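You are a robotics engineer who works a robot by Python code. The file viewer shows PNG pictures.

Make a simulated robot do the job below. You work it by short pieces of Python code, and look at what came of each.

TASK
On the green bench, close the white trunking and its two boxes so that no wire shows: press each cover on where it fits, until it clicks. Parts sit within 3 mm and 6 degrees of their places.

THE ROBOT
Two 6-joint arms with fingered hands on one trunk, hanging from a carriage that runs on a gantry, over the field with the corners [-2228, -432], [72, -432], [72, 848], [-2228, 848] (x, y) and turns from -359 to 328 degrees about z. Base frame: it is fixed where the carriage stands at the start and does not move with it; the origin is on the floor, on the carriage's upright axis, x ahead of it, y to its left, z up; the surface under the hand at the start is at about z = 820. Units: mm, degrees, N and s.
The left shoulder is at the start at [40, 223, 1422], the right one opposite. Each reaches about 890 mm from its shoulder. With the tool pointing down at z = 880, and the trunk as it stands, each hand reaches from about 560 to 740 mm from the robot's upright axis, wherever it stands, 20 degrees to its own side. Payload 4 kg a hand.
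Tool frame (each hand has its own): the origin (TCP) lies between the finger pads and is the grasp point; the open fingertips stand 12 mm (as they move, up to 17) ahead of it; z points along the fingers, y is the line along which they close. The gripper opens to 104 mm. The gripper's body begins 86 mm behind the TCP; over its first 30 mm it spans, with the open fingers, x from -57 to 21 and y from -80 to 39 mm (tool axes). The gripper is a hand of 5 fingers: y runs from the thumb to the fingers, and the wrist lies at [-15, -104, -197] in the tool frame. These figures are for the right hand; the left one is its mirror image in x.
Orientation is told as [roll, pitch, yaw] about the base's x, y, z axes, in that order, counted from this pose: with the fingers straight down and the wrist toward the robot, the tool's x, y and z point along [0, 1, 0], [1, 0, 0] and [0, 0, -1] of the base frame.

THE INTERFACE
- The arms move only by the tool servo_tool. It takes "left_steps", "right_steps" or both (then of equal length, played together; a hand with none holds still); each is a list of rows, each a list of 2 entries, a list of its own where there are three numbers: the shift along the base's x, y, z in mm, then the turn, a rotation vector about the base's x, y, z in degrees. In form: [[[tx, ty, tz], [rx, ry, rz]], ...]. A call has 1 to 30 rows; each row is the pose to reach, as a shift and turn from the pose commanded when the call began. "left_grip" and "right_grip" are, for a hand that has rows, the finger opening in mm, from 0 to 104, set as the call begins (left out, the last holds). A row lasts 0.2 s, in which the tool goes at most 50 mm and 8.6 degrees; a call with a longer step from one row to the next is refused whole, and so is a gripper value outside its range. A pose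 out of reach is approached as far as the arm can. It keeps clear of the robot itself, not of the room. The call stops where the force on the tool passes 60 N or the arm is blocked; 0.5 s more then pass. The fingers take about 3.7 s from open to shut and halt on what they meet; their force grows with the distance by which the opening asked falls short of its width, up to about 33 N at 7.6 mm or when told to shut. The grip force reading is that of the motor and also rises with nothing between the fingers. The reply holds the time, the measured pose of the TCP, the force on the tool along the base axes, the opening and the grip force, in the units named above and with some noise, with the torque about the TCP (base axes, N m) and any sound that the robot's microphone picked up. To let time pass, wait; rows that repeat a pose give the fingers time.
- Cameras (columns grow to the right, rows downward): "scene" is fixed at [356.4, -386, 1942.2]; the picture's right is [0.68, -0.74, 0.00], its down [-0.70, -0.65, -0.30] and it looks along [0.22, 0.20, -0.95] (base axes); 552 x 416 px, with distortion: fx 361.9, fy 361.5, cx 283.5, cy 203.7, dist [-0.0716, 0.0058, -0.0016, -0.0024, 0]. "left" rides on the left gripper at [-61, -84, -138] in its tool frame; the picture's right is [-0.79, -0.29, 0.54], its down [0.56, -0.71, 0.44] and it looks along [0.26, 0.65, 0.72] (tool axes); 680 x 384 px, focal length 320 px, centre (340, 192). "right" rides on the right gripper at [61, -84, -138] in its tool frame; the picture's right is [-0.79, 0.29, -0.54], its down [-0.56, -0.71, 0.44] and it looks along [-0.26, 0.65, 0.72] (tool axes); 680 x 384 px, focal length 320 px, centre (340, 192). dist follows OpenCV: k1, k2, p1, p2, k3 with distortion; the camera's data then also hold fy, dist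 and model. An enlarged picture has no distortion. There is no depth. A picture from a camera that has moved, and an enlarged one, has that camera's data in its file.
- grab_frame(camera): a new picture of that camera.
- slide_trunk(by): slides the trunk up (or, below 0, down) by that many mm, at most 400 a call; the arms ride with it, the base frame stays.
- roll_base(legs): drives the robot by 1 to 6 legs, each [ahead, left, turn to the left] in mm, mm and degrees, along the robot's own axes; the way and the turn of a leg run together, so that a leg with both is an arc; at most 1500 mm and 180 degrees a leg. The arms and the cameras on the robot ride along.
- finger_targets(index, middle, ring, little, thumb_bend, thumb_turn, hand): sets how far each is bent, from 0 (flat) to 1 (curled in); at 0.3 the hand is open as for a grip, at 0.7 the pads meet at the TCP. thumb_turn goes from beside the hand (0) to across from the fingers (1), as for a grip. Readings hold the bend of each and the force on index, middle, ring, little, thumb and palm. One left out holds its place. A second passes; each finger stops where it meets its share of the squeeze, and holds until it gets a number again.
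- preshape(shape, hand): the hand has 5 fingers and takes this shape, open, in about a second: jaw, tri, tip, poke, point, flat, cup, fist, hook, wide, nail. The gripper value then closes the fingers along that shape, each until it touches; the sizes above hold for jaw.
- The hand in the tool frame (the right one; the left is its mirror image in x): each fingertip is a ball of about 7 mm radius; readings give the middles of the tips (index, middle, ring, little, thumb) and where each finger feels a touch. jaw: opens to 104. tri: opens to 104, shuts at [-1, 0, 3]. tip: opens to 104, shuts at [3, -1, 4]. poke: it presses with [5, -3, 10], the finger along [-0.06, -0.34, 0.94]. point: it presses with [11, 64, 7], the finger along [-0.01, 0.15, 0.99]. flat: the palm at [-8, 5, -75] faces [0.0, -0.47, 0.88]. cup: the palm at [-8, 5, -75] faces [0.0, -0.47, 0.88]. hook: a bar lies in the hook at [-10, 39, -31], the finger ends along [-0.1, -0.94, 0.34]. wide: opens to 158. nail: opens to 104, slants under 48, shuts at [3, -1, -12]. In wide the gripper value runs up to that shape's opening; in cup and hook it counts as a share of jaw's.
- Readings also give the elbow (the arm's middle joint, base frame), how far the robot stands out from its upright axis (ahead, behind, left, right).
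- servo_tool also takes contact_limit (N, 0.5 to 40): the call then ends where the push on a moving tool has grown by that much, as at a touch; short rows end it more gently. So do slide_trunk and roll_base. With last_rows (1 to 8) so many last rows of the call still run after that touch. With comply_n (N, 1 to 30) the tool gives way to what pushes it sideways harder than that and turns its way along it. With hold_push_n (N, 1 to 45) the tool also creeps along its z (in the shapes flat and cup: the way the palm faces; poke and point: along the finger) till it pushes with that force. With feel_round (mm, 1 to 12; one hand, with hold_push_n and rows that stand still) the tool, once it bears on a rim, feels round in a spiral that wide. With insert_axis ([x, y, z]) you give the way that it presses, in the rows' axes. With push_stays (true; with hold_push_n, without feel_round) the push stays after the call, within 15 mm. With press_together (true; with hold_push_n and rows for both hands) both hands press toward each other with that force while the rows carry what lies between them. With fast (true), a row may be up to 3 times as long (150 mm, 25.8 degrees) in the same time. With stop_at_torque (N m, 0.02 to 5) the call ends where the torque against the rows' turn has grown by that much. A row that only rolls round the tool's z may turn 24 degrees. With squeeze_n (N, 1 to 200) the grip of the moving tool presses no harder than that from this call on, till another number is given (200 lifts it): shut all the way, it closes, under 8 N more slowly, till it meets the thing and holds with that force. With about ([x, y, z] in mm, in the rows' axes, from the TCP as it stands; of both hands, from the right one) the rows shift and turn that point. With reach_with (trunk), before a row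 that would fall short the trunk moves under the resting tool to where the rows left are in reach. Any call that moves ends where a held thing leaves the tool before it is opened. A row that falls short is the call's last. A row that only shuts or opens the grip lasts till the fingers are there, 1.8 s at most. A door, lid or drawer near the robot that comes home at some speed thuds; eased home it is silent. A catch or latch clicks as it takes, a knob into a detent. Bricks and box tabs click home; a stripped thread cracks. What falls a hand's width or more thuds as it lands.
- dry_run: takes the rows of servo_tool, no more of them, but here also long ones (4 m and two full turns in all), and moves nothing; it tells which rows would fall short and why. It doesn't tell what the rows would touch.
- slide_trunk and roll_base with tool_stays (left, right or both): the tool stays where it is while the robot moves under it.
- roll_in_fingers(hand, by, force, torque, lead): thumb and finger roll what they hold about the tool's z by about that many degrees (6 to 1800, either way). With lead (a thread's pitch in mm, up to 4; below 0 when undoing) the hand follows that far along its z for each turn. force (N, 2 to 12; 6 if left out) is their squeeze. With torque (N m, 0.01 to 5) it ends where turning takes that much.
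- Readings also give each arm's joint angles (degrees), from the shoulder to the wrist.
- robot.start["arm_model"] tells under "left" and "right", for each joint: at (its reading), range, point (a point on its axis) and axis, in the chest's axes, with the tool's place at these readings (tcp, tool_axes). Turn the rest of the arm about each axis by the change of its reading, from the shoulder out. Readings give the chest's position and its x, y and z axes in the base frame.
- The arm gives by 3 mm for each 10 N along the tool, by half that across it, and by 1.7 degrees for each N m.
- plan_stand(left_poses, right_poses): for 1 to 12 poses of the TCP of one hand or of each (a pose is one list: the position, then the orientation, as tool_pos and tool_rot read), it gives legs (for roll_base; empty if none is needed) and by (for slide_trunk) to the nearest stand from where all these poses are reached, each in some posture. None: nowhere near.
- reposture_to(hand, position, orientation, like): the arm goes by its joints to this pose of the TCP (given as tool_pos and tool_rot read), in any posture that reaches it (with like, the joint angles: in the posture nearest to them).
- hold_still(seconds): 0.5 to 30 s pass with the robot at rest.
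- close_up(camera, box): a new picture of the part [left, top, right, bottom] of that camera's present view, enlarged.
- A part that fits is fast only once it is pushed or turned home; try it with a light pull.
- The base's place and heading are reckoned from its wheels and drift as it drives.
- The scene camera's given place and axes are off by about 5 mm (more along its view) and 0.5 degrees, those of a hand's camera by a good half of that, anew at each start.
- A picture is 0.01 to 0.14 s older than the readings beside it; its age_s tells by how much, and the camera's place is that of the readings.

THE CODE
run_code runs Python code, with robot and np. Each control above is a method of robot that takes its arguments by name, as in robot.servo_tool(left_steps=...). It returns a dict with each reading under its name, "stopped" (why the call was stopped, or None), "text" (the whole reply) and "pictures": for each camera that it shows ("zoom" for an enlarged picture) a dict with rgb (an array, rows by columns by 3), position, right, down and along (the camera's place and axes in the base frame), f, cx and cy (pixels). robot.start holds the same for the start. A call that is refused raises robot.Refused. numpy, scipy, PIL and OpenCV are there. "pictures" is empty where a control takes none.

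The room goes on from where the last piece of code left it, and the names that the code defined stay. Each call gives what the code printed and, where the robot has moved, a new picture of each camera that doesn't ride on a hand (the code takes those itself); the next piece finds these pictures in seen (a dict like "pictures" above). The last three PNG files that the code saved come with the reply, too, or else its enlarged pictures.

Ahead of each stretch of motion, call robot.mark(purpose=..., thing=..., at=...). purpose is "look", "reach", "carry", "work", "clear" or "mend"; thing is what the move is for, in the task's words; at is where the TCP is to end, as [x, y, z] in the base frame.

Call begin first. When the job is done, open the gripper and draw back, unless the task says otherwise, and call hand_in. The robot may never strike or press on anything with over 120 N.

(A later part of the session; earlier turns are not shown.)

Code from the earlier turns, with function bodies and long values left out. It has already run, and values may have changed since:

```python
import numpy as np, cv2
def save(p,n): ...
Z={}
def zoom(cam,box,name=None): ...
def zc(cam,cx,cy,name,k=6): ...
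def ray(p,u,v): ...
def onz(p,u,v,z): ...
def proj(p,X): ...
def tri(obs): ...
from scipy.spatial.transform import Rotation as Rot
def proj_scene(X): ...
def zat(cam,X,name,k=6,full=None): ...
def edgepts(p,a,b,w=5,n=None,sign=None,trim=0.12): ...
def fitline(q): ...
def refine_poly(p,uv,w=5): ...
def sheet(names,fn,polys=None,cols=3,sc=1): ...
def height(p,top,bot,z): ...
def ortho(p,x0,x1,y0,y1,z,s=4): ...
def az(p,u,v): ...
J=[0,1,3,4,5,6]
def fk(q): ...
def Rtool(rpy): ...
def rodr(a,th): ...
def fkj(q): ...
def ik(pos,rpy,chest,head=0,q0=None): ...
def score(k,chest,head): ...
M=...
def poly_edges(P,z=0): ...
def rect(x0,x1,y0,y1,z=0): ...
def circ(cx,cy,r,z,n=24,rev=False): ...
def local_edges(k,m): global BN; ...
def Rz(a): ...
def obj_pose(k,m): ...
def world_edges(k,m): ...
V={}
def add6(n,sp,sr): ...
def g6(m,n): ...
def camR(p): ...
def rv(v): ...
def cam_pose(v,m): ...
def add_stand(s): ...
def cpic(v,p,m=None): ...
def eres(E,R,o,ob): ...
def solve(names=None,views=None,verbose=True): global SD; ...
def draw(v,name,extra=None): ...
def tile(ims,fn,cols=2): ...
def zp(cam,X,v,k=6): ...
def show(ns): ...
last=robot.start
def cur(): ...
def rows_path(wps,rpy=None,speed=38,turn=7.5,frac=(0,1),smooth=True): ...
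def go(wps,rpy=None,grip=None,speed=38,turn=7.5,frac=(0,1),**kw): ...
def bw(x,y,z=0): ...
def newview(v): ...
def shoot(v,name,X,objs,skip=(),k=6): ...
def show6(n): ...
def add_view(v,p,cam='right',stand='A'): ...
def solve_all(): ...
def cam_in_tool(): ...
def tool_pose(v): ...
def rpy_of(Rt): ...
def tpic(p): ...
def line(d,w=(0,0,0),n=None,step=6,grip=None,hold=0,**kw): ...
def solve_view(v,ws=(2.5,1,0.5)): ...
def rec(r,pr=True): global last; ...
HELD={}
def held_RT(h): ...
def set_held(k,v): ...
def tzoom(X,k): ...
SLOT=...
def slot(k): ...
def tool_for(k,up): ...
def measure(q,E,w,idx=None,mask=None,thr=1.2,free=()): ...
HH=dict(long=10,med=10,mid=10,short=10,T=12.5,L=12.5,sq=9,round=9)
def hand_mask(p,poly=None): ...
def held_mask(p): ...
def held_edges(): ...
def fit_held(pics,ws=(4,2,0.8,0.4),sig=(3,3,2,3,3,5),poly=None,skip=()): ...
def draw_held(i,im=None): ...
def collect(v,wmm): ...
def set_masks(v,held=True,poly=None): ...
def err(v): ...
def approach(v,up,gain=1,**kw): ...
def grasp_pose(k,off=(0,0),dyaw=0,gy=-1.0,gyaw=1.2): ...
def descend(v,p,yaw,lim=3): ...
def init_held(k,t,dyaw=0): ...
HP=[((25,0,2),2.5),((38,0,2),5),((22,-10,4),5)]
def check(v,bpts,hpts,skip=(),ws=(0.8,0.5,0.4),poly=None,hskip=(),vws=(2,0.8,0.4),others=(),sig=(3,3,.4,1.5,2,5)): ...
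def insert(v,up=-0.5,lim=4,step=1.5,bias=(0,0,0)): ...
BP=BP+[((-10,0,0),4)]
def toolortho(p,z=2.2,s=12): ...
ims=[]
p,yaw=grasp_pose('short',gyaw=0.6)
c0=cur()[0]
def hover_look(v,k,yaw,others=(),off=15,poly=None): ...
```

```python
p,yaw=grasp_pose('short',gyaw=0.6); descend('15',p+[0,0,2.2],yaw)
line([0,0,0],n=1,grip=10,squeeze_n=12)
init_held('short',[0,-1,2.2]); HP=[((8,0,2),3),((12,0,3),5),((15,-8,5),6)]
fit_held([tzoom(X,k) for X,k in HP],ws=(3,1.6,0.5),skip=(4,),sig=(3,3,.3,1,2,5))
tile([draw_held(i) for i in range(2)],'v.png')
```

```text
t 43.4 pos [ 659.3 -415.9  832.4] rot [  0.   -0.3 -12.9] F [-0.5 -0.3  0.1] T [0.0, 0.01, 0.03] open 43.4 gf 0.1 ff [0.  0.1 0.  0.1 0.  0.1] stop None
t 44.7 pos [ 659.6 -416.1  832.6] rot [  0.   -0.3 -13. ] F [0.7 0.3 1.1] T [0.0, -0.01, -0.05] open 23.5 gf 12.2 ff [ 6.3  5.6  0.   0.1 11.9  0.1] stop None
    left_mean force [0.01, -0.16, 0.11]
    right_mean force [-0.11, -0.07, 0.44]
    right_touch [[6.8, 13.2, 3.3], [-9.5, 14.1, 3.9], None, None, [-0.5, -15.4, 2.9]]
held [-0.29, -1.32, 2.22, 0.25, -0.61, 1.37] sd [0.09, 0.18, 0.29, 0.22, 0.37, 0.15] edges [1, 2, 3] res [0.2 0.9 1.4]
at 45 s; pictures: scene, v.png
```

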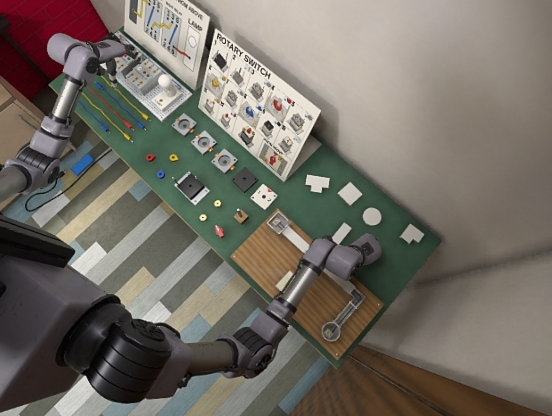

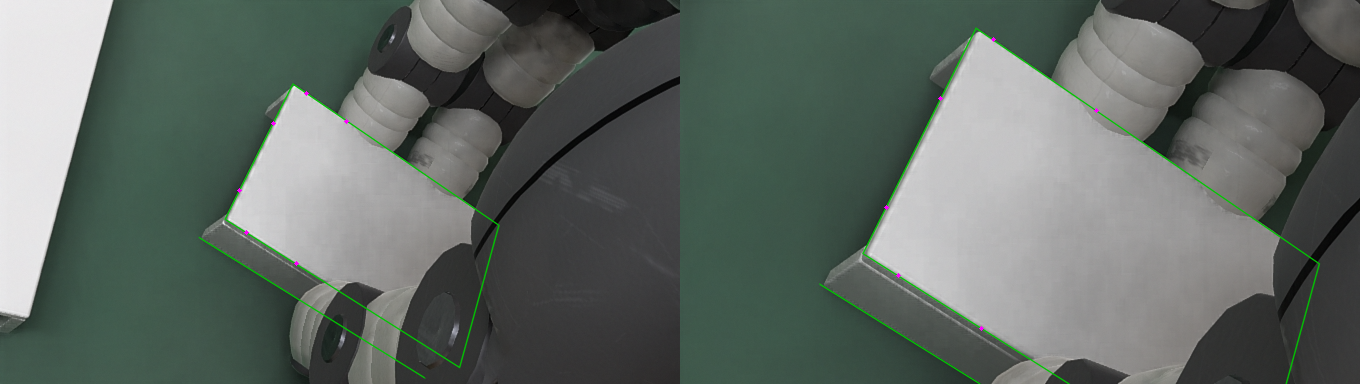

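```python
def held_edges():
    k=HELD['k']; E=local_edges(k,M); R,t=held_RT(HELD['h']); o=R.T@(cam_in_tool()[1]-t); H=HH[k]
    cosv=[np.cross(e[1]-e[0],[0,0,1])@(o-e[0])/np.linalg.norm(e[1]-e[0])/np.linalg.norm(o-e[0]) for e in E]
    opn={'T':(1,4,7),'L':(1,4),'sq':(),'round':()}.get(k,(0,2)); X=[E[i]-[0,0,H] for i in range(len(E)) if cosv[i]>0.3 and i not in opn]
    for i in opn:
        if cosv[i]>0.1:
            a,b=E[i]; u=(b-a)/np.linalg.norm(b-a)
            if (o-a)@u<0: a,b,u=b,a,-u
            X+=[np.array([a+3*u,b-3*u])-[0,0,1.9],np.array([a-[0,0,2.5],a-[0,0,H]]),np.array([b-2*u-[0,0,3],b-2*u-[0,0,H]])]
    return np.concatenate([E,np.array(X)]),list(range(len(E),len(E)+len(X)))
HELD['h'][0]-=0.5; fit_held(HELD['pics'],ws=(0.5,0.3),skip=(2,),sig=(3,3,.5,1,2,5))
SLOT['short']=(-57.5,0,2,-90); SLOT['mid']=(-67.5,-181,2,-90)
Rg,pg=tool_for('short',22); print(pg,rpy_of(Rg))
c0=cur()[0]; W=[(c0[0],c0[1],885),(pg[0],pg[1],892),pg]
print(robot.dry_run(right_steps=rows_path(W,rpy_of(Rg),36,frac=(0.1,0.92)))['text'])
robot.mark(purpose='carry',thing='50 mm straight cover',at=tool_for('short',0)[1].tolist())
go(W,rpy_of(Rg),speed=36,frac=(0.1,0.92))
BP=[((-25,0,0),2.5),((0,10,0),3),((0,-170,0),5)]
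check('16',BP,HP,skip=('long','med'),hskip=(2,),ws=(0.6,0.4,0.3),others=('mid',))
```

```text
held [-0.86, -1.05, 2.74, -0.0, -0.26, 1.22] sd [0.08, 0.15, 0.27, 0.17, 0.31, 0.13] edges [1, 3, 4, 5, 6, 7] res [0.2 0.6 1.4]
[ 487.2 -333.7  875.6] [  0.3  -0.  -88.9]
every row is in reach
right fingertips at the last pose, as now bent (base frame): [[494.0, -353.0, 871.0], [477.0, -353.0, 871.0], [460.0, -327.0, 935.0], [444.0, -326.0, 940.0], [486.0, -313.0, 872.0]]
t 48.6 pos [ 486.4 -333.7  875.2] rot [  0.1   0.3 -88.5] F [ 1.2 -1.1  0.7] T [0.02, -0.02, -0.02] open 22.6 gf 12.1 ff [ 6.3  5.6  0.   0.  11.8  0. ] stop None
    right_touch [[6.8, 14.6, 4.2], [-10.1, 13.5, 3.6], None, None, [-0.2, -16.2, 2.7]]
held [-0.71, -1.36, 2.76, -0.34, -1.36, 1.29] sd [0.08, 0.14, 0.28, 0.16, 0.35, 0.13] edges [1, 3, 4, 5, 6, 7] res [0.2 0.5 0.8]
n 132 median 0.15 px; outl 4
tool [485.63, -334.48, 875.12] [0.13, 0.15, -88.63] corr [0.5, -1.43, -0.01, 0.04, -0.05, -0.04]
cover - slot [-1.46, -0.45, 21.49] rot [-0.2, 1.23, 0.16]
at 49 s; pictures: scene, v.png
```

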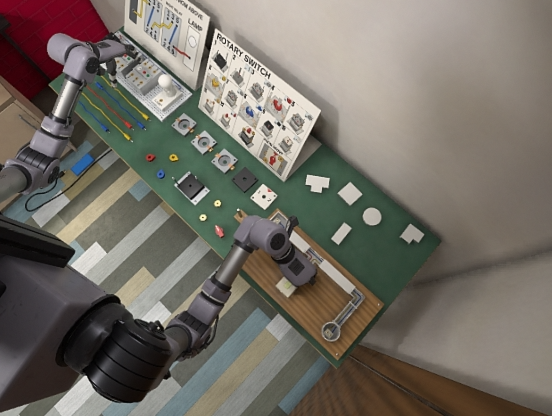

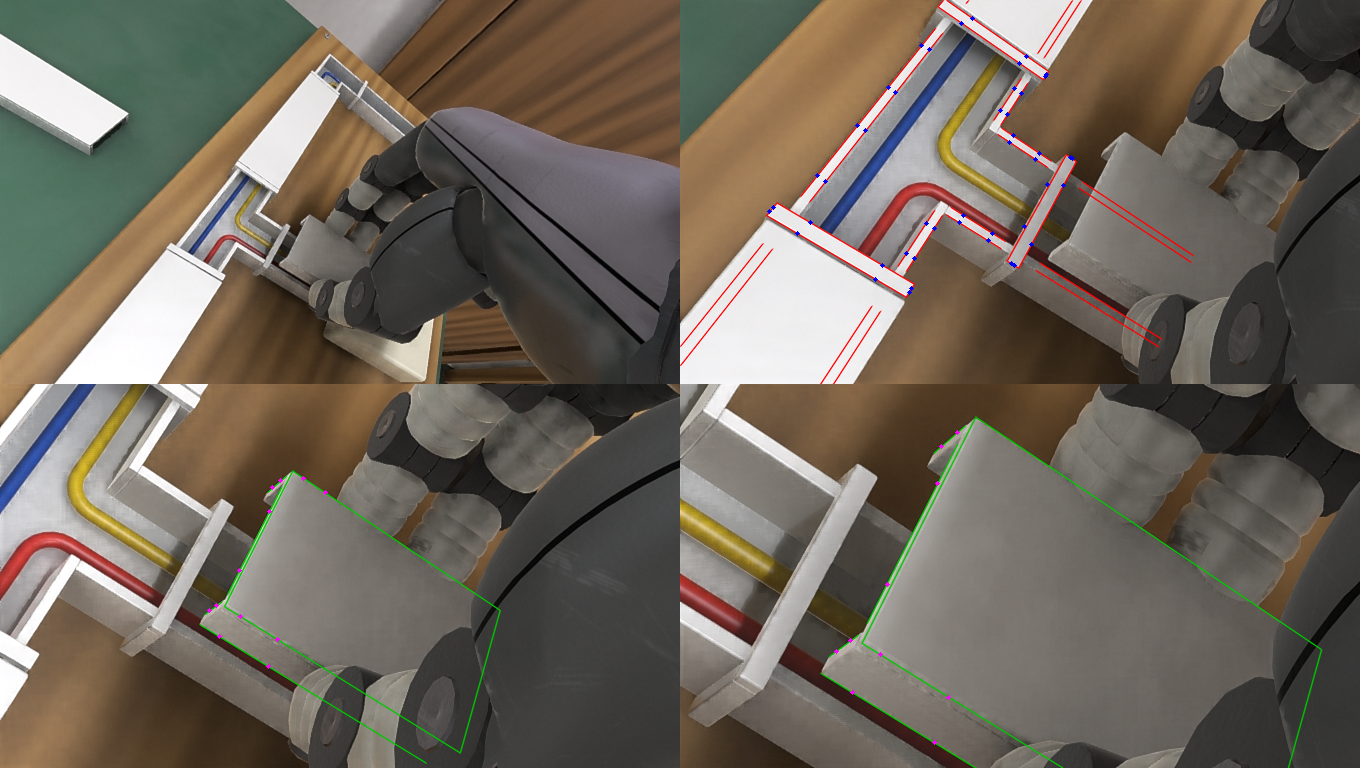

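```python
def resolve():
    # refit all; keep the held part's pose fixed relative to the camera
    Rc,oc=cam_in_tool(); R,t=held_RT(HELD['h']); Rk,tk=Rc.T@R,Rc.T@(t-oc); solve_all(); Rc,oc=cam_in_tool()
    HELD['h']=np.r_[Rc@tk+oc,np.degrees(Rot.from_matrix(Rc@Rk@HELD['R0'].T).as_rotvec())]
resolve(); show6('he')
insert('16',up=12.5,lim=3,step=3)
check('17',BP,HP,skip=('long','med'),hskip=(2,),ws=(0.6,0.4,0.3),others=('mid',))
```

```text
n 2514 median 0.08 px; outl 8
he [-2.23, -0.87, -2.25, -0.37, -0.16, -0.07] [0.56, 0.53, 0.66, 0.05, 0.05, 0.07]
cover - slot [-1.46, -0.45, 21.49] rot [-0.2, 1.24, 0.16]
t 49.9 pos [ 487.1 -332.4  865.9] rot [  1.5   0.  -88.5] F [-0.4  0.  -1. ] T [-0.02, 0.0, 0.01] open 22.6 gf 12.3 ff [ 6.5  5.5  0.   0.  11.9  0. ] stop None
    right_touch [[6.6, 14.1, 4.3], [-9.4, 13.7, 3.6], None, None, [-0.1, -15.3, 2.5]]
held [-0.18, -1.03, 2.69, -0.12, -1.49, 1.34] sd [0.08, 0.14, 0.28, 0.17, 0.34, 0.13] edges [1, 3, 4, 5, 6, 7] res [0.2 0.5 2.2]
n 130 median 0.16 px; outl 4
tool [486.78, -333.55, 866.36] [1.48, 0.07, -88.61] corr [-0.76, -0.96, -1.3, -0.04, 0.04, -0.04]
cover - slot [0.08, -0.46, 12.72] rot [-0.03, 0.01, 0.18]
at 50 s; pictures: scene, v.png
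```

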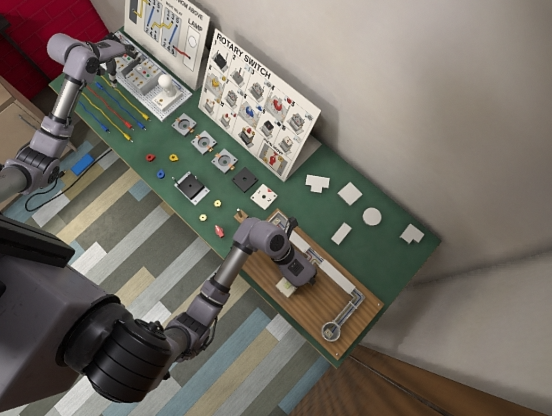

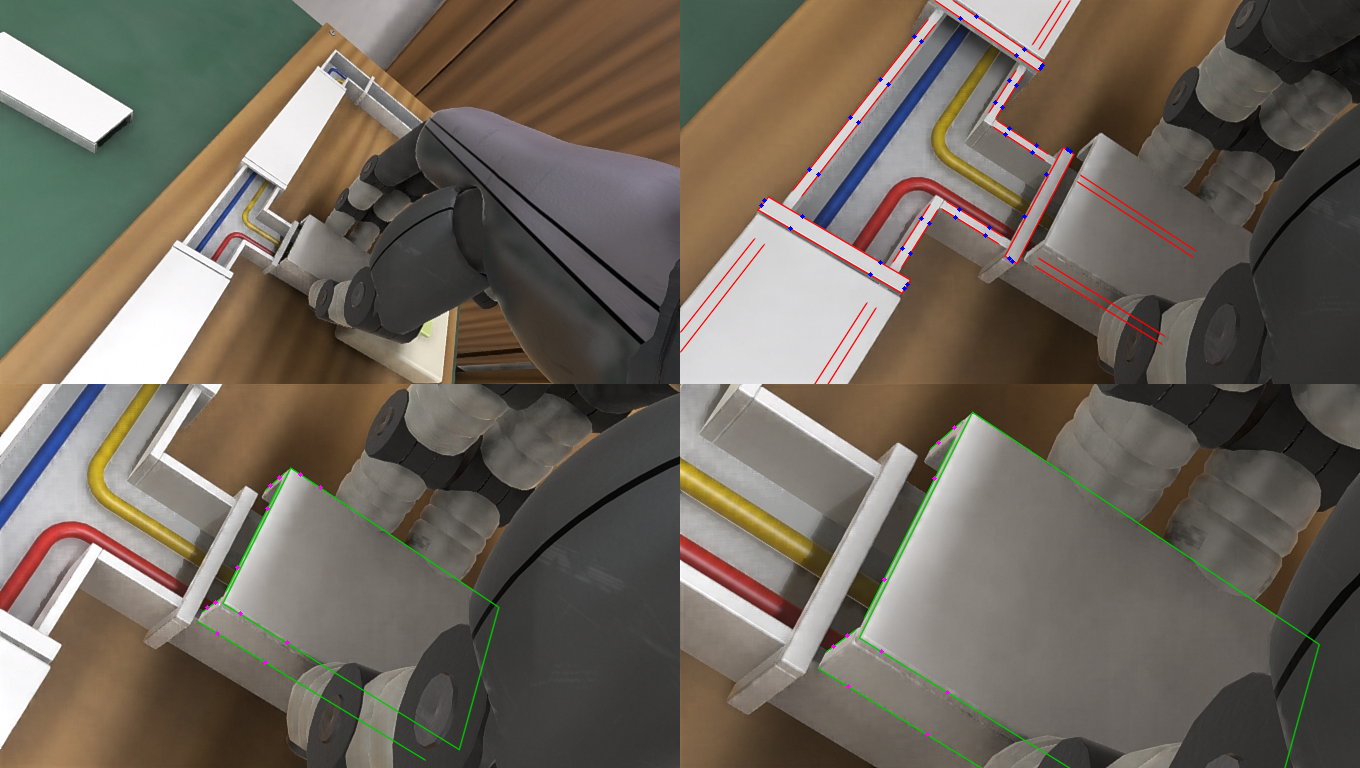

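```python
robot.mark(purpose='work',thing='50 mm straight cover',at=tool_for('short',-1)[1].tolist())
insert('17',up=-2.5,lim=5)
check('18',BP,HP,skip=('long','med'),hskip=(4,5,6,7),ws=(0.8,0.4,0.3),others=('mid',))
```

```text
cover - slot [0.08, -0.46, 12.72] rot [-0.03, 0.01, 0.18]
t 52.4 pos [ 486.8 -332.1  852.6] rot [  1.5   0.  -89.2] F [-1.1  1.3  3.1] T [-0.03, 0.01, 0.02] open 22.5 gf 11.9 ff [ 6.7  5.8  0.   0.1 13.1  0. ] stop None
    right_touch [[6.9, 14.2, 4.2], [-9.8, 13.8, 4.3], None, None, [-0.7, -16.6, 2.8]]
    heard snap
held [-0.49, -0.95, 2.69, -0.22, -1.94, 0.15] sd [0.16, 0.3, 0.4, 1.42, 1.01, 0.4] edges [2, 3] res [0.4 1.  1.4]
n 124 median 0.16 px; outl 0
tool [487.01, -333.47, 852.72] [1.52, -0.01, -89.11] corr [-0.97, -0.16, 0.26, -0.0, -0.01, 0.1]
cover - slot [0.01, -0.47, -0.93] rot [-0.23, 0.43, 0.86]
at 52 s; pictures: scene, v.png
```

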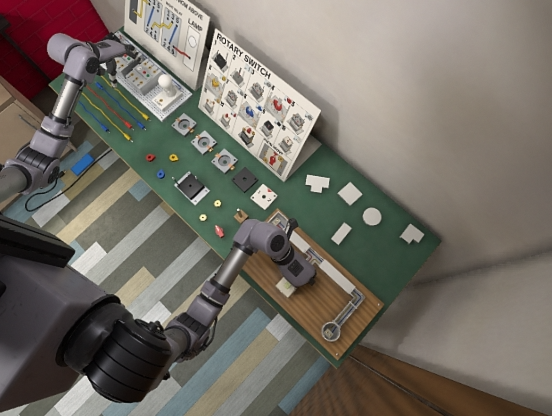

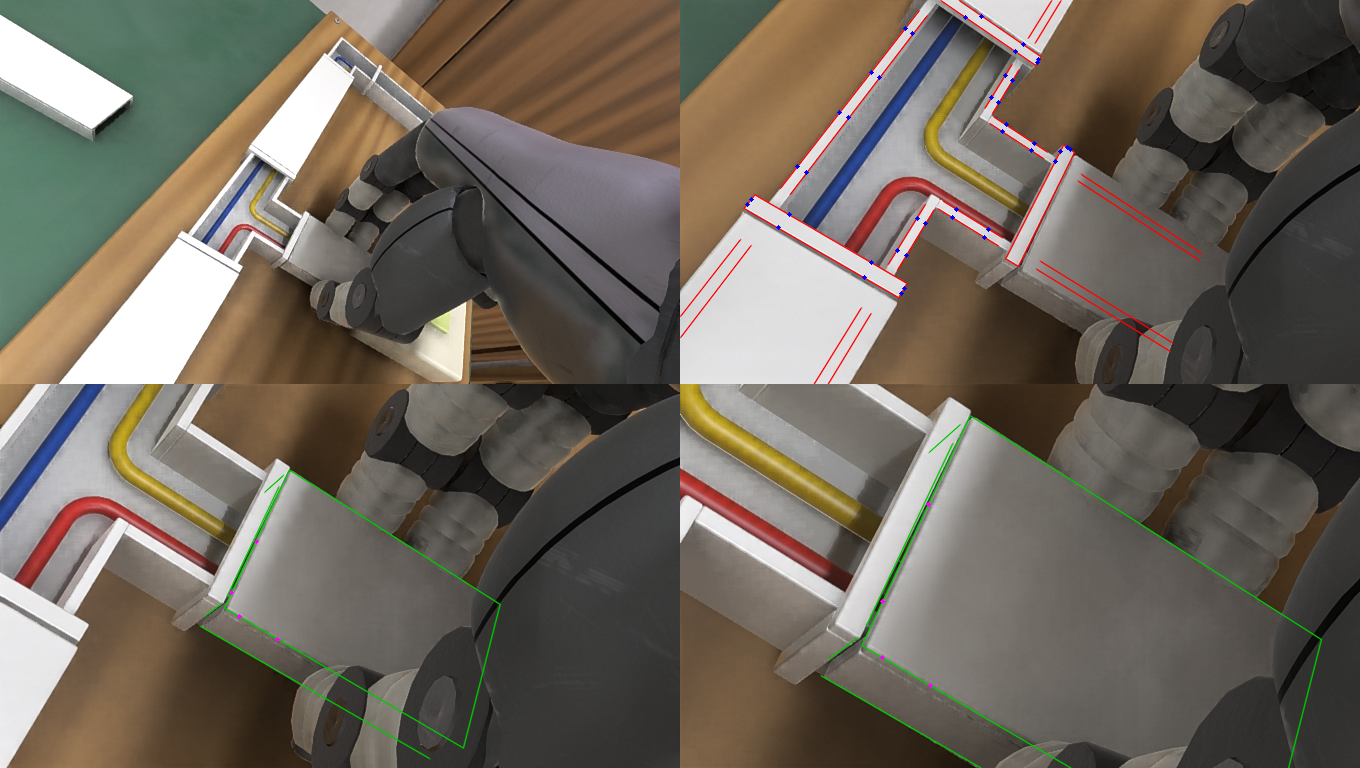

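```python
r=line([0,0,3.8],n=3,hold=2)
if r['right_mean force'][2]<-0.8:
    robot.mark(purpose='clear',thing='50 mm straight cover',at=[487,-333,885])
    line([0,0,0],n=1,grip=44)
    p,yaw=grasp_pose('mid',gyaw=1.0); print(p,yaw)
    robot.mark(purpose='reach',thing='70 mm straight cover',at=[p[0],p[1],832])
    c0=cur()[0]
    go([c0+[0,0,35],(p[0],p[1],882),(p[0],p[1],852)],[0,0,yaw],speed=36,frac=(0.12,0.95))
    hover_look('19','mid',yaw,('round','L'))
```

```text
t 53.4 pos [ 486.9 -333.3  853.7] rot [  1.5   0.  -89.1] F [ 0.  -0.5 -1.3] T [-0.01, -0.02, 0.05] open 22.9 gf 12.0 ff [ 6.3  5.8  0.   0.  12.1  0. ] stop None
    left_mean force [0.48, 0.38, -0.27]
    right_mean force [-0.21, 0.0, -1.2]
    right_touch [[7.4, 14.2, 3.9], [-8.9, 14.7, 5.1], None, None, [0.4, -16.1, 2.9]]
t 55.0 pos [ 488.1 -333.2  854.7] rot [  1.5   0.1 -89.2] F [ 0.3 -0.1 -0.7] T [0.0, -0.01, -0.01] open 44.7 gf 0.0 ff [0.  0.  0.  0.1 0.  0.1] stop None
    left_mean force [0.18, 0.28, 0.08]
    right_mean force [0.03, 0.0, -0.16]
[ 659.4 -346.9  829.9] -86.11784320379599
t 57.1 pos [ 658.6 -345.4  852.7] rot [  0.    0.2 -86.2] F [-0.4 -0.5 -0.1] T [0.0, 0.01, 0.0] open 45.0 gf 0.1 ff [0.1 0.  0.  0.  0.  0. ] stop None
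n 56 median 0.08 px; outl 0
tool [658.01, -346.79, 852.95] [0.05, 0.33, -86.13] corr [-0.77, -1.26, 0.09, 0.19, 0.0, 0.02]
at 57 s; pictures: scene, v.png
```

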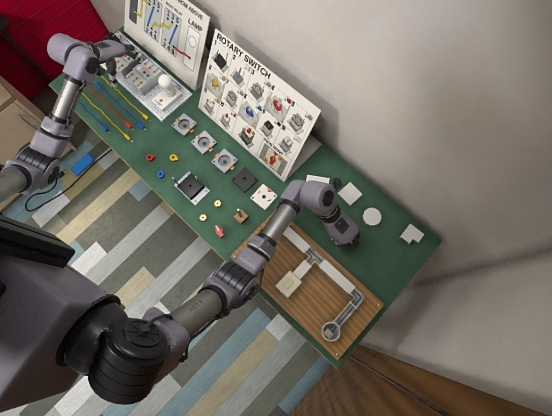

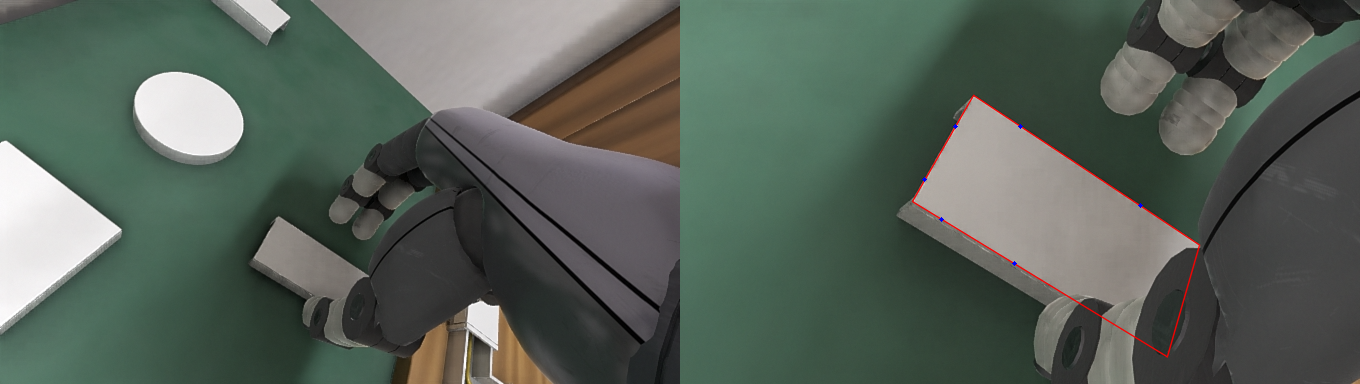

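```python
p,yaw=grasp_pose('mid',off=(0,3),gyaw=1.0); descend('19',p+[0,0,2.2],yaw)
r=line([0,0,0],n=1,grip=10,squeeze_n=12)
init_held('mid',[-3,-1,2.4]); HP=[((14,0,2),3),((19,0,3),5),((20,-8,5),6)]
fit_held([tzoom(X,k) for X,k in HP],ws=(3,1.6),sig=(3,3,.3,1,2,5)); HELD['h'][0]-=0.35; fit_held(HELD['pics'],ws=(0.5,0.3),skip=(2,),sig=(3,3,.5,1,2,5))
tile([draw_held(i) for i in range(2)],'v0.png')
if 20<r['right_opening']<30 and min(r['right_finger forces'][:2])>3:
    Rg,pg=tool_for('mid',27); print(pg,rpy_of(Rg))
    c0=cur()[0]; W=[(c0[0],c0[1],885),(pg[0],pg[1],892),pg]
    print(robot.dry_run(right_steps=rows_path(W,rpy_of(Rg),36,frac=(0.1,0.92)))['text'])
    robot.mark(purpose='carry',thing='70 mm straight cover',at=tool_for('mid',0)[1].tolist())
    go(W,rpy_of(Rg),speed=36,frac=(0.1,0.92))
    BP=[((-25,-178,0),2.5),((0,-170,0),3),((-130,-175,15),3)]
    check('20',BP,HP,skip=('long','med','short'),hskip=(2,),ws=(0.6,0.4,0.3))
```

```text
t 58.6 pos [ 663.5 -345.7  832.8] rot [  0.2   0.2 -86. ] F [-0.2  0.   0.9] T [0.03, 0.03, -0.03] open 45.0 gf 0.1 ff [0.  0.8 0.  0.  0.  0. ] stop None
    right_touch [None, [-11.2, 27.6, 12.6], None, None, None]
t 59.9 pos [ 663.6 -346.2  832.9] rot [  0.2   0.2 -86. ] F [ 0.3 -0.1  0.9] T [-0.05, 0.0, 0.0] open 25.4 gf 12.5 ff [ 6.5  6.4  0.   0.  11.8  0. ] stop None
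    left_mean force [-0.1, -0.22, -0.11]
    right_mean force [-0.01, -0.09, 1.08]
    right_touch [[8.1, 15.8, 4.6], [-10.3, 15.0, 4.9], None, None, [-0.1, -14.7, 3.5]]
held [-3.3, 0.01, 2.41, 0.29, -0.05, 2.28] sd [0.09, 0.22, 0.3, 0.25, 0.46, 0.15] edges [1, 2, 3] res [0.3 1.  1.8]
held [-3.59, -0.26, 2.11, 0.54, 0.18, 2.29] sd [0.07, 0.15, 0.29, 0.19, 0.3, 0.12] edges [1, 3, 4, 5, 6, 7] res [0.2 0.4 1.9]
[ 479.8 -513.1  880.1] [ -0.2  -0.5 -87.8]
every row is in reach
right fingertips at the last pose, as now bent (base frame): [[487.0, -533.0, 875.0], [470.0, -533.0, 875.0], [454.0, -507.0, 938.0], [438.0, -505.0, 944.0], [479.0, -493.0, 875.0]]
t 62.6 pos [ 479.2 -513.7  877.8] rot [ -0.4  -0.9 -87.5] F [-0.6  0.4 -0.5] T [0.0, 0.03, 0.03] open 24.6 gf 11.9 ff [ 5.7  6.1  0.   0.  11.9  0. ] stop None
    right_touch [[6.4, 15.4, 3.9], [-10.3, 14.2, 3.5], None, None, [-1.4, -15.6, 2.9]]
held [-3.83, -0.56, 2.4, 0.82, -0.14, 1.51] sd [0.06, 0.14, 0.27, 0.16, 0.28, 0.12] edges [1, 3, 4, 5, 6, 7] res [0.3 0.5 1. ]
n 92 median 0.08 px; outl 1
tool [478.24, -513.63, 877.8] [-0.3, -0.82, -87.49] corr [0.44, -0.36, -1.32, -0.03, -0.05, -0.03]
cover - slot [-1.79, -0.23, 24.46] rot [-0.0, 0.43, 1.13]
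at 63 s; pictures: scene, v0.png, v.png
```

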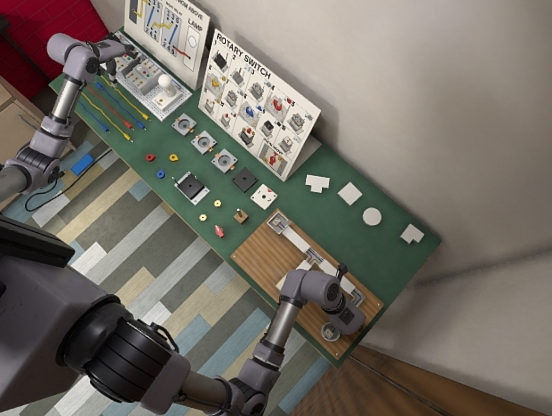

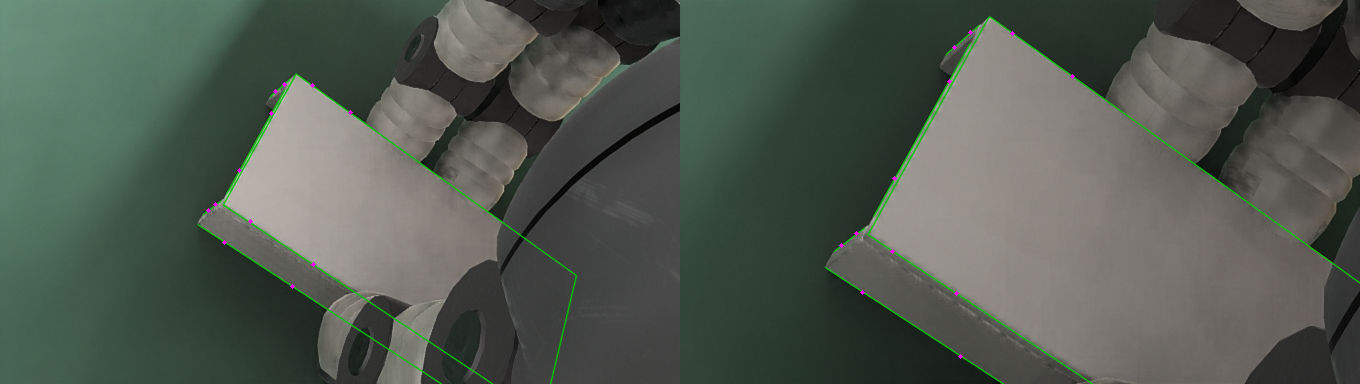

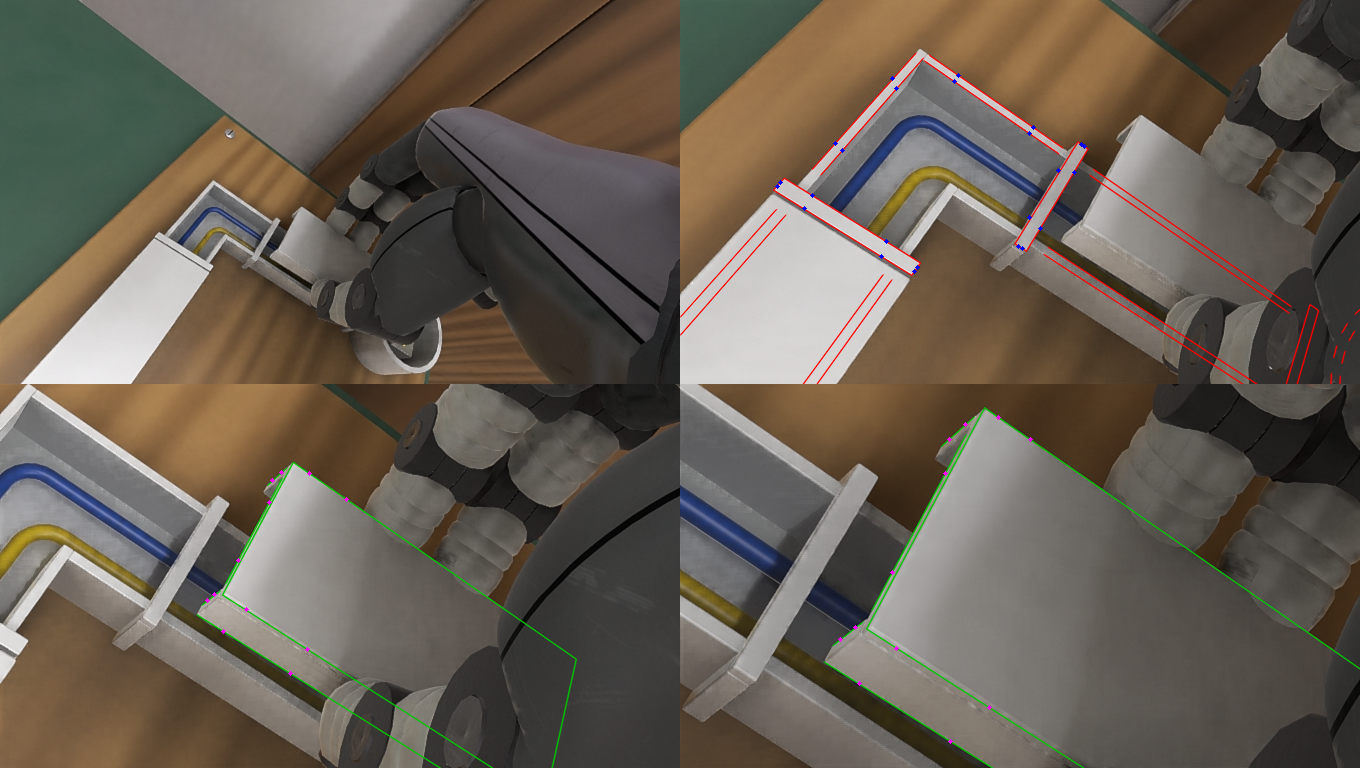

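```python
insert('20',up=12.8,lim=3,step=3)
check('21',BP,HP,skip=('long','med','short'),hskip=(2,),ws=(0.6,0.4,0.3))
```

```text
cover - slot [-1.79, -0.23, 24.46] rot [-0.0, 0.43, 1.13]
t 64.1 pos [ 481.2 -512.5  867.1] rot [  0.3  -0.9 -88.9] F [-0.4 -0.4  0. ] T [-0.02, 0.01, 0.01] open 24.6 gf 11.7 ff [ 5.4  5.6  0.1  0.  11.1  0. ] stop None
    right_touch [[7.0, 14.6, 3.8], [-9.4, 14.3, 5.1], None, None, [0.1, -16.0, 2.8]]
held [-3.36, -1.08, 2.34, 0.19, -1.29, 2.88] sd [0.06, 0.15, 0.28, 0.17, 0.29, 0.12] edges [1, 3, 4, 5, 6, 7] res [0.2 0.4 1.1]
n 80 median 0.08 px; outl 4
tool [480.59, -513.26, 867.06] [0.4, -0.86, -88.74] corr [-0.58, -0.5, 0.31, -0.05, 0.04, -0.04]
cover - slot [1.07, 0.75, 13.74] rot [-0.67, 0.86, -1.5]
at 64 s; pictures: scene, v.png
```

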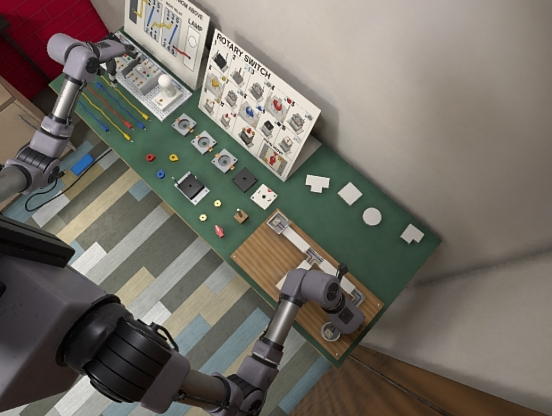

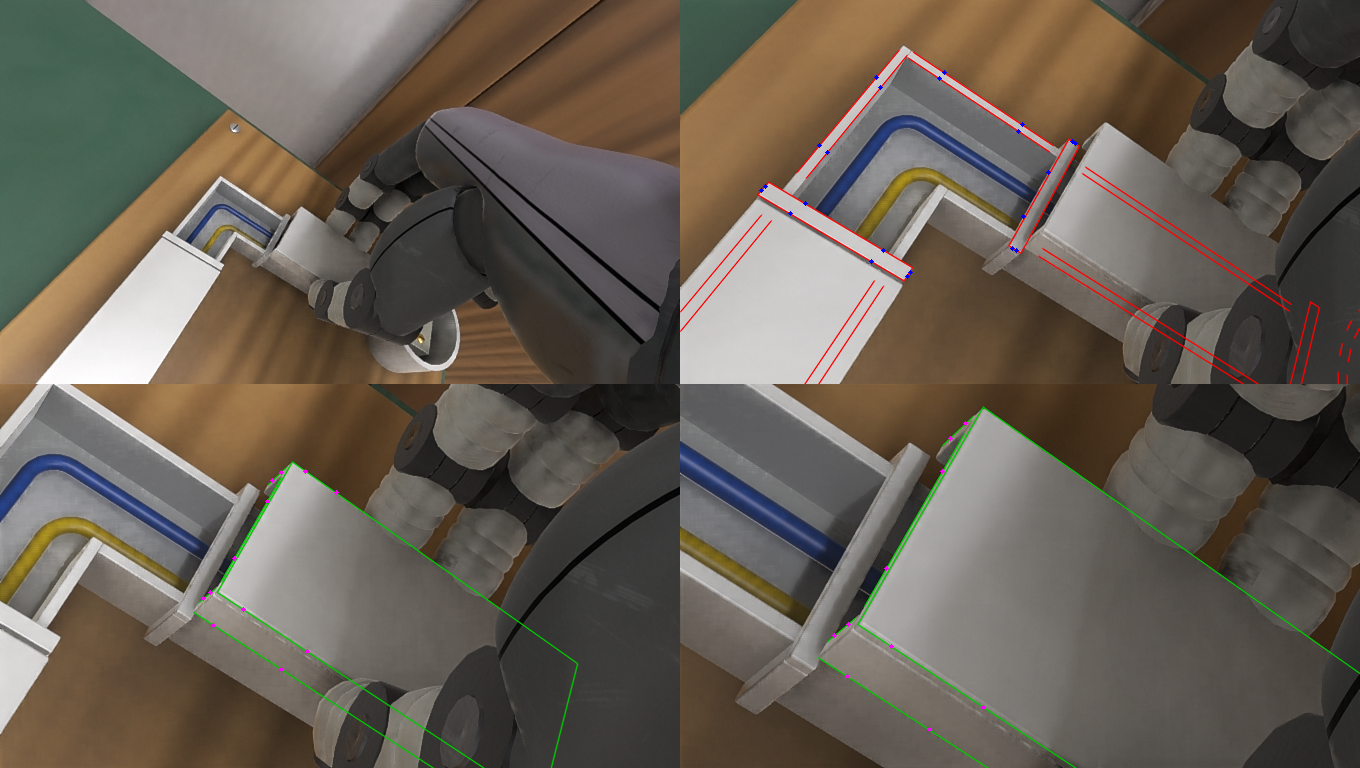

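```python
HELD['h']=0.7*HELD['h']+0.3*np.array([-3.83, -0.56, 2.4, 0.82, -0.14, 1.51])
robot.mark(purpose='work',thing='70 mm straight cover',at=tool_for('mid',-1)[1].tolist())
insert('21',up=-2.5,lim=4)
check('22',BP,HP,skip=('long','med','short'),hskip=(4,5,6,7),ws=(0.8,0.4,0.3))
```

```text
cover - slot [0.93, 0.59, 13.72] rot [-0.48, 0.52, -1.08]
t 67.1 pos [ 480.7 -513.8  853.3] rot [  0.7  -0.6 -87.8] F [-0.2  0.8  0.8] T [0.0, -0.01, 0.01] open 23.9 gf 12.5 ff [ 5.7  6.   0.   0.  11.7  0. ] stop stopped in row 11 (right hand): the force on the tool changed by as much as was asked; the commanded pose now lies on the row's line, as far along as the tool got
    right_touch [[7.3, 15.1, 3.7], [-10.5, 14.2, 3.1], None, None, [-0.9, -15.7, 3.4]]
    heard snap
held [-3.77, -1.02, 2.33, -0.1, -1.0, 1.52] sd [0.1, 0.25, 0.39, 0.31, 0.41, 0.16] edges [1, 2, 3] res [0.3 1.3 1.6]
n 82 median 0.08 px; outl 3
tool [480.0, -514.36, 852.56] [0.72, -0.63, -87.79] corr [-0.88, -1.62, 0.39, -0.05, -0.06, -0.0]
cover - slot [0.08, -0.47, -0.78] rot [-0.73, 0.25, 0.82]
at 67 s; pictures: scene, v.png
```

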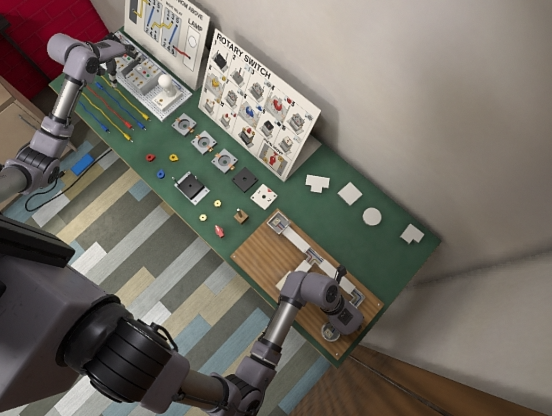

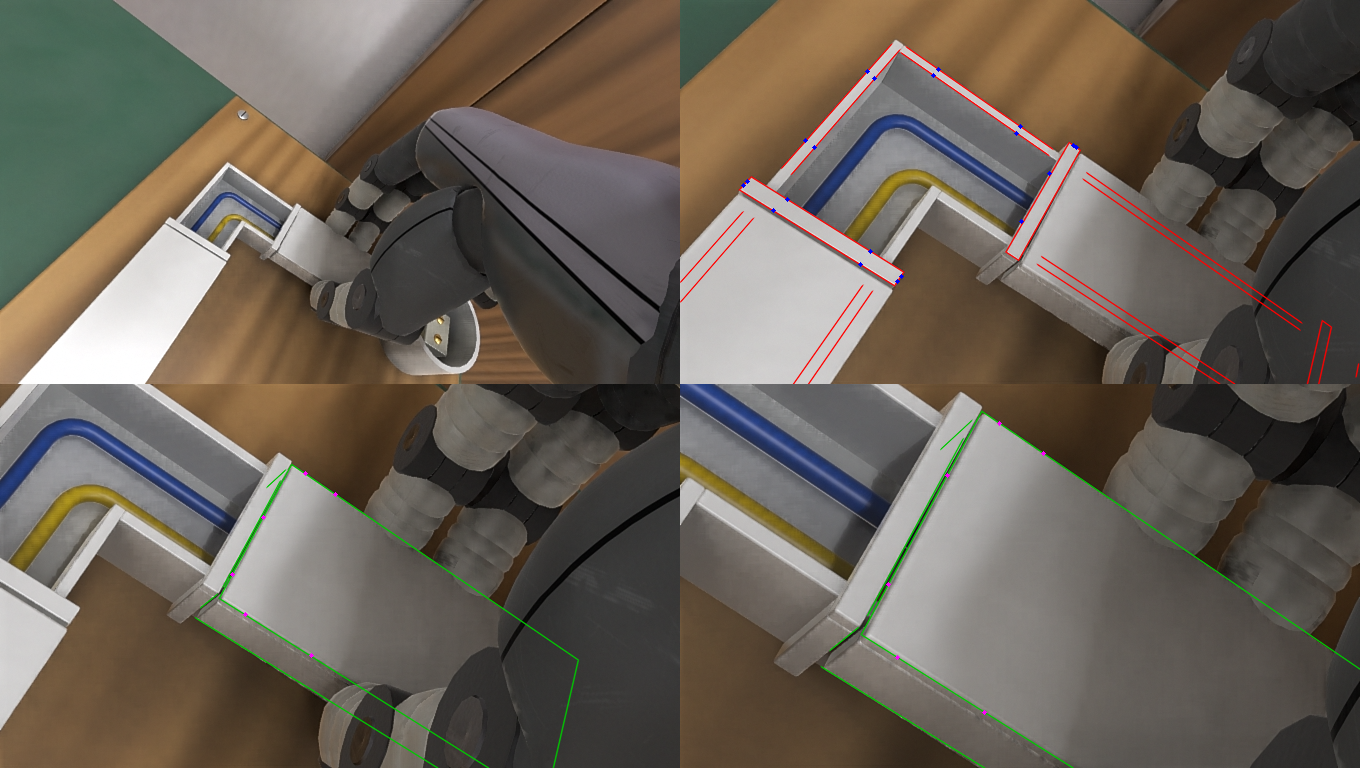

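```python
r=line([0,0,2.2],n=2,hold=2)
resolve()
CH=np.array(last['chest position']); HD=np.degrees(np.arctan2(last['chest axes'][0][1],last['chest axes'][0][0])); print(CH,HD,last['right_elbow'],last['stands out'])
for y in (-90,-80,-70,-60,-50,-40):
    for nm,p in (('pick',obj_pose('round',M)[1]+[0,0,3]),('place',slot('round')[1]+[0,0,3]),('above',slot('round')[1]+[0,0,28])):
        q,e,el,wr=ik(p,[0,0,y],CH,HD); print(y,nm,round(e,1),q[J],el,wr)
show(['rr','cr','qh','sh','round_z','sq_z','mid_z','T_z'])
```

```text
t 67.9 pos [ 480.4 -515.1  853.6] rot [  0.7  -0.5 -87.8] F [ 0.7 -1.1 -2.8] T [-0.01, -0.03, -0.01] open 24.1 gf 12.6 ff [ 5.7  5.8  0.1  0.  10.8  0. ] stop None
    left_mean force [0.15, 0.25, -0.28]
    right_mean force [0.8, -0.27, -3.12]
    right_touch [[6.8, 14.2, 3.8], [-9.4, 14.4, 4.2], None, None, [-0.5, -16.0, 2.6]]
n 3078 median 0.08 px; outl 19
[  59.   -47.6 1360.5] 11.940296580200059 [145.1, -433.0, 1064.7] [668.0, 94.0, 487.0, 598.0]
-90 pick 41.1 [ 56.4   7.7   2.  -34.6 -64.4 110.8] [ 408.3 -249.7 1138. ] [ 707.2 -279.3 1047.9]
-90 place 0.1 [-27.   36.6 112.9  -0.9 -98.3 115.4] [  90.4 -478.5 1100.6] [ 397.1 -408.4 1066. ]
-90 above 0.0 [ -29.    41.6  117.7    3.7 -101.5  118.8] [  95.5 -501.4 1120.8] [ 397.1 -408.4 1091. ]
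-80 pick 23.3 [ 58.5   8.2   2.  -38.5 -55.9 106.6] [ 416.2 -250.9 1147.7] [ 707.8 -284.7 1038.1]
-80 place 0.1 [-31.6  39.1 114.7  -1.8 -91.1 110.8] [  77.6 -493.4 1117.2] [ 379.2 -412.5 1066. ]
-80 above 0.0 [-34.3  45.1 119.7   3.  -93.9 115.3] [  85.4 -519.3 1143. ] [ 379.2 -412.6 1091. ]
-70 pick 14.0 [ 51.5   8.9   8.6 -37.3 -54.9  95.7] [ 445.8 -248.8 1192.2] [ 715.9 -289.8 1040. ]
-70 place 0.0 [-36.6  42.6 116.1  -2.2 -83.1 107.5] [  68.5 -511.6 1139.2] [ 362.3 -419.8 1066. ]
-70 above 0.0 [-40.6  50.4 121.1   2.6 -85.3 113.8] [  81.9 -541.6 1174.3] [ 362.3 -419.8 1091. ]
-60 pick 0.1 [ 47.3   9.6  16.4 -34.4 -52.9  84.2] [ 420.3 -257.8 1152.9] [ 705.  -299.9 1029.3]
-60 place 0.0 [-42.1  47.3 116.9  -2.7 -74.4 105.7] [  65.4 -532.6 1167.2] [ 346.9 -429.9 1066. ]
-60 above 0.1 [-48.6  58.4 121.8   1.8 -75.5 116. ] [  92.  -568.  1218.5] [ 347.  -429.8 1091. ]
-50 pick 0.0 [ 40.7  10.6  29.3 -28.4 -52.3  70.5] [ 395.7 -269.1 1124. ] [ 691.7 -312.5 1029.3]
-50 place 0.0 [-48.4  53.3 116.8  -3.8 -65.  106. ] [  70.9 -555.2 1201.4] [ 333.5 -442.5 1066. ]
-50 above 2.4 [-61.4  73.3 121.2  -1.6 -64.8 128.1] [ 141.7 -594.9 1286.6] [ 334.2 -439.9 1089. ]
-40 pick 0.2 [ 36.9  11.8  36.8 -22.  -49.9  57.6] [ 380.2 -279.9 1109.2] [ 680.5 -327.2 1029.4]
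-40 place 0.0 [-55.8  61.5 115.7  -7.1 -55.  110.4] [  90.7 -578.  1243.4] [ 322.5 -457.2 1066. ]
-40 above 27.2 [-54.2  59.8 120.1  -4.6 -59.2 106.2] [ 163.7 -597.8 1304.5] [ 329.  -441.8 1085.1]
{'rr': (29.41, 0.02), 'cr': (26.46, 0.02), 'qh': (28.92, 0.03), 'sh': (26.47, 0.01), 'round_z': (829.1, 0.77), 'sq_z': (829.15, 0.78), 'mid_z': (829.69, 0.77), 'T_z': (832.67, 0.78)}
at 68 s; pictures: scene
```

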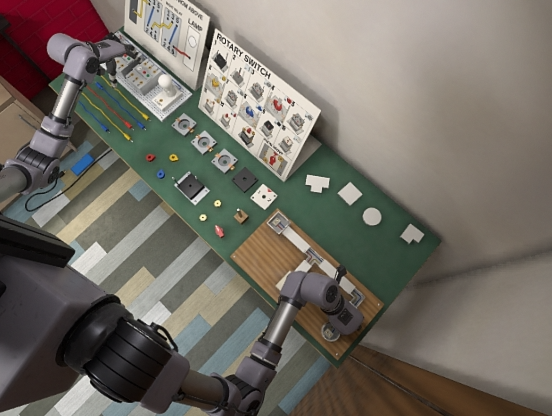

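```python
robot.mark(purpose='clear',thing='70 mm straight cover',at=[480,-514,888])
line([0,0,0],n=1,grip=44)
M['round_yaw']=0.
p,yaw=grasp_pose('round',gyaw=-35,gy=-0.3); p=p-Rtool([0,0,yaw])@[-0.6,0,0]; print(p,yaw); PG=(p,yaw)
robot.mark(purpose='reach',thing='round box lid',at=[p[0],p[1],832])
c0=cur()[0]
go([c0+[0,0,38],(p[0],p[1],884),(p[0],p[1],852)],[0,0,yaw],grip=71,speed=38,frac=(0.12,0.9))
POLYW=[(330,205),(338,178),(365,143),(430,103),(680,103),(680,384),(600,384),(480,312),(420,335),(415,352),(350,356),(300,345),(292,312),(325,278),(365,272),(368,255)]
hover_look('23','round',yaw,('L',),off=5,poly=POLYW); print(last['right_fingertips'])
```

```text
t 69.5 pos [ 480.6 -514.9  854.6] rot [  0.7  -0.6 -87.7] F [-0.2 -0.3  0.7] T [0.01, -0.01, -0.01] open 42.7 gf 0.1 ff [0.  0.1 0.  0.  0.  0. ] stop None
    left_mean force [0.12, -0.1, 0.0]
    right_mean force [0.21, -0.15, -1.17]
[ 770.9 -382.5  829.1] -35.0
t 72.6 pos [ 771.8 -381.7  851.6] rot [ -0.2   0.2 -35. ] F [-0.5  0.1 -0.6] T [0.02, 0.01, 0.03] open 72.3 gf 0.0 ff [0.  0.  0.  0.1 0.  0. ] stop None
n 24 median 0.07 px; outl 0
tool [770.61, -381.69, 851.73] [-0.12, 0.24, -34.99] corr [-0.59, -0.45, -0.15, -0.01, 0.02, -0.02]
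[[9.3, 42.3, 4.1], [-10.2, 43.5, 4.3], [-25.8, -7.1, -55.5], [-42.4, -10.4, -63.0], [0.2, -43.5, 2.2]]
at 73 s; pictures: scene, v.png
```

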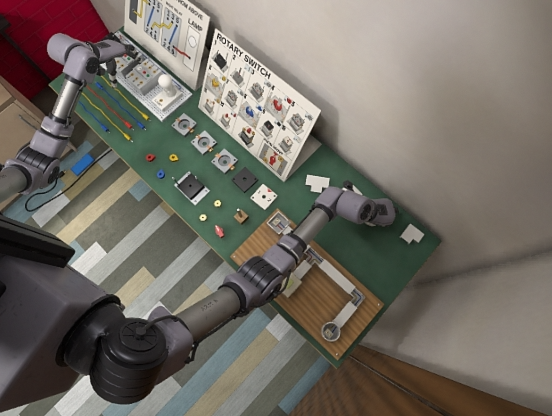

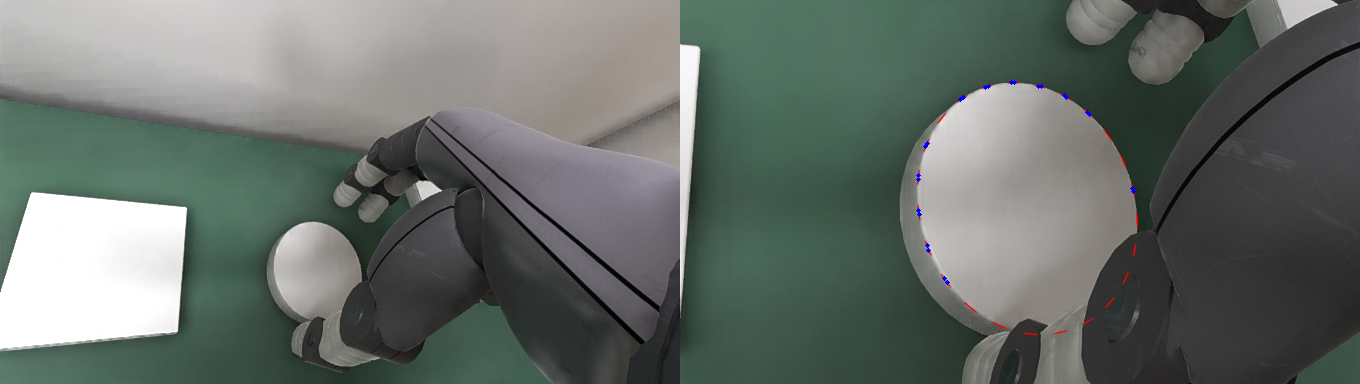

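```python
def descend(v,p,yaw,lim=3,pitch=0):
    Rt,pt=tool_pose(v); d=np.array(p)-pt; w=np.degrees(Rot.from_matrix(Rtool([0,pitch,yaw])@Rt.T).as_rotvec())
    us=np.array([.2,.4,.6,.78,.92,1]); rows=[[[d[0]*min(1,u*2.5),d[1]*min(1,u*2.5),d[2]*u],(w*min(1,u*2.5)).tolist()] for u in us]
    return rec(robot.servo_tool(right_steps=rows,contact_limit=lim))
p,yaw=PG; descend('23',p+[0,0,1.8],yaw,pitch=-1.0)
r=line([0,0,0],n=1,grip=38,squeeze_n=12); print(last['right_fingertips'])
init_held('round',[-0.5,-0.3,2.6]); HELD['h'][5]=0; HP=[((0,0,3),2.5),((12,0,5),3.5)]
POLYR=[(327,210),(336,182),(365,146),(430,103),(680,103),(680,384),(600,384),(480,312),(420,335),(400,358),(340,368),(294,348),(294,312),(325,305),(350,280),(365,272),(368,255)]
fit_held([tzoom(X,k) for X,k in HP],ws=(3,1.6,0.5),sig=(3,3,.5,1.5,2,.01),poly=POLYR)
tile([draw_held(i) for i in range(2)],'v.png')
```

```text
t 74.1 pos [ 770.9 -381.8  832.1] rot [  0.3  -0.9 -35. ] F [ 0.2 -0.4  2.2] T [0.08, 0.12, -0.01] open 72.9 gf 0.1 ff [0.1 0.  0.  0.  2.4 0.1] stop None
    right_touch [None, None, None, None, [4.0, -48.7, 11.3]]
t 75.6 pos [ 771.1 -381.6  832.3] rot [  0.1  -0.9 -35. ] F [-0.5  0.3  3. ] T [0.1, 0.11, -0.01] open 51.1 gf 11.6 ff [ 5.5  5.7  0.   0.  12.9  0. ] stop None
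    left_mean force [0.07, 0.09, -0.18]
    right_mean force [-0.4, 0.76, 2.99]
    right_touch [[7.0, 25.7, 3.2], [-7.1, 25.6, 3.5], None, None, [-0.6, -32.6, 5.4]]
[[9.2, 30.3, 3.7], [-10.3, 30.0, 3.3], [-26.4, -8.0, -60.6], [-41.5, -10.0, -66.4], [-1.9, -37.5, 3.1]]
held [-0.44, -1.93, 2.7, 0.22, 0.28, 0.0] sd [0.1, 0.24, 0.47, 0.28, 0.36, 0.01] edges [3, 4, 5, 6, 7, 8, 9, 10, 11, 24, 25, 26, 27, 28] res [0.3 1.  3. ]
at 76 s; pictures: scene, v.png
```

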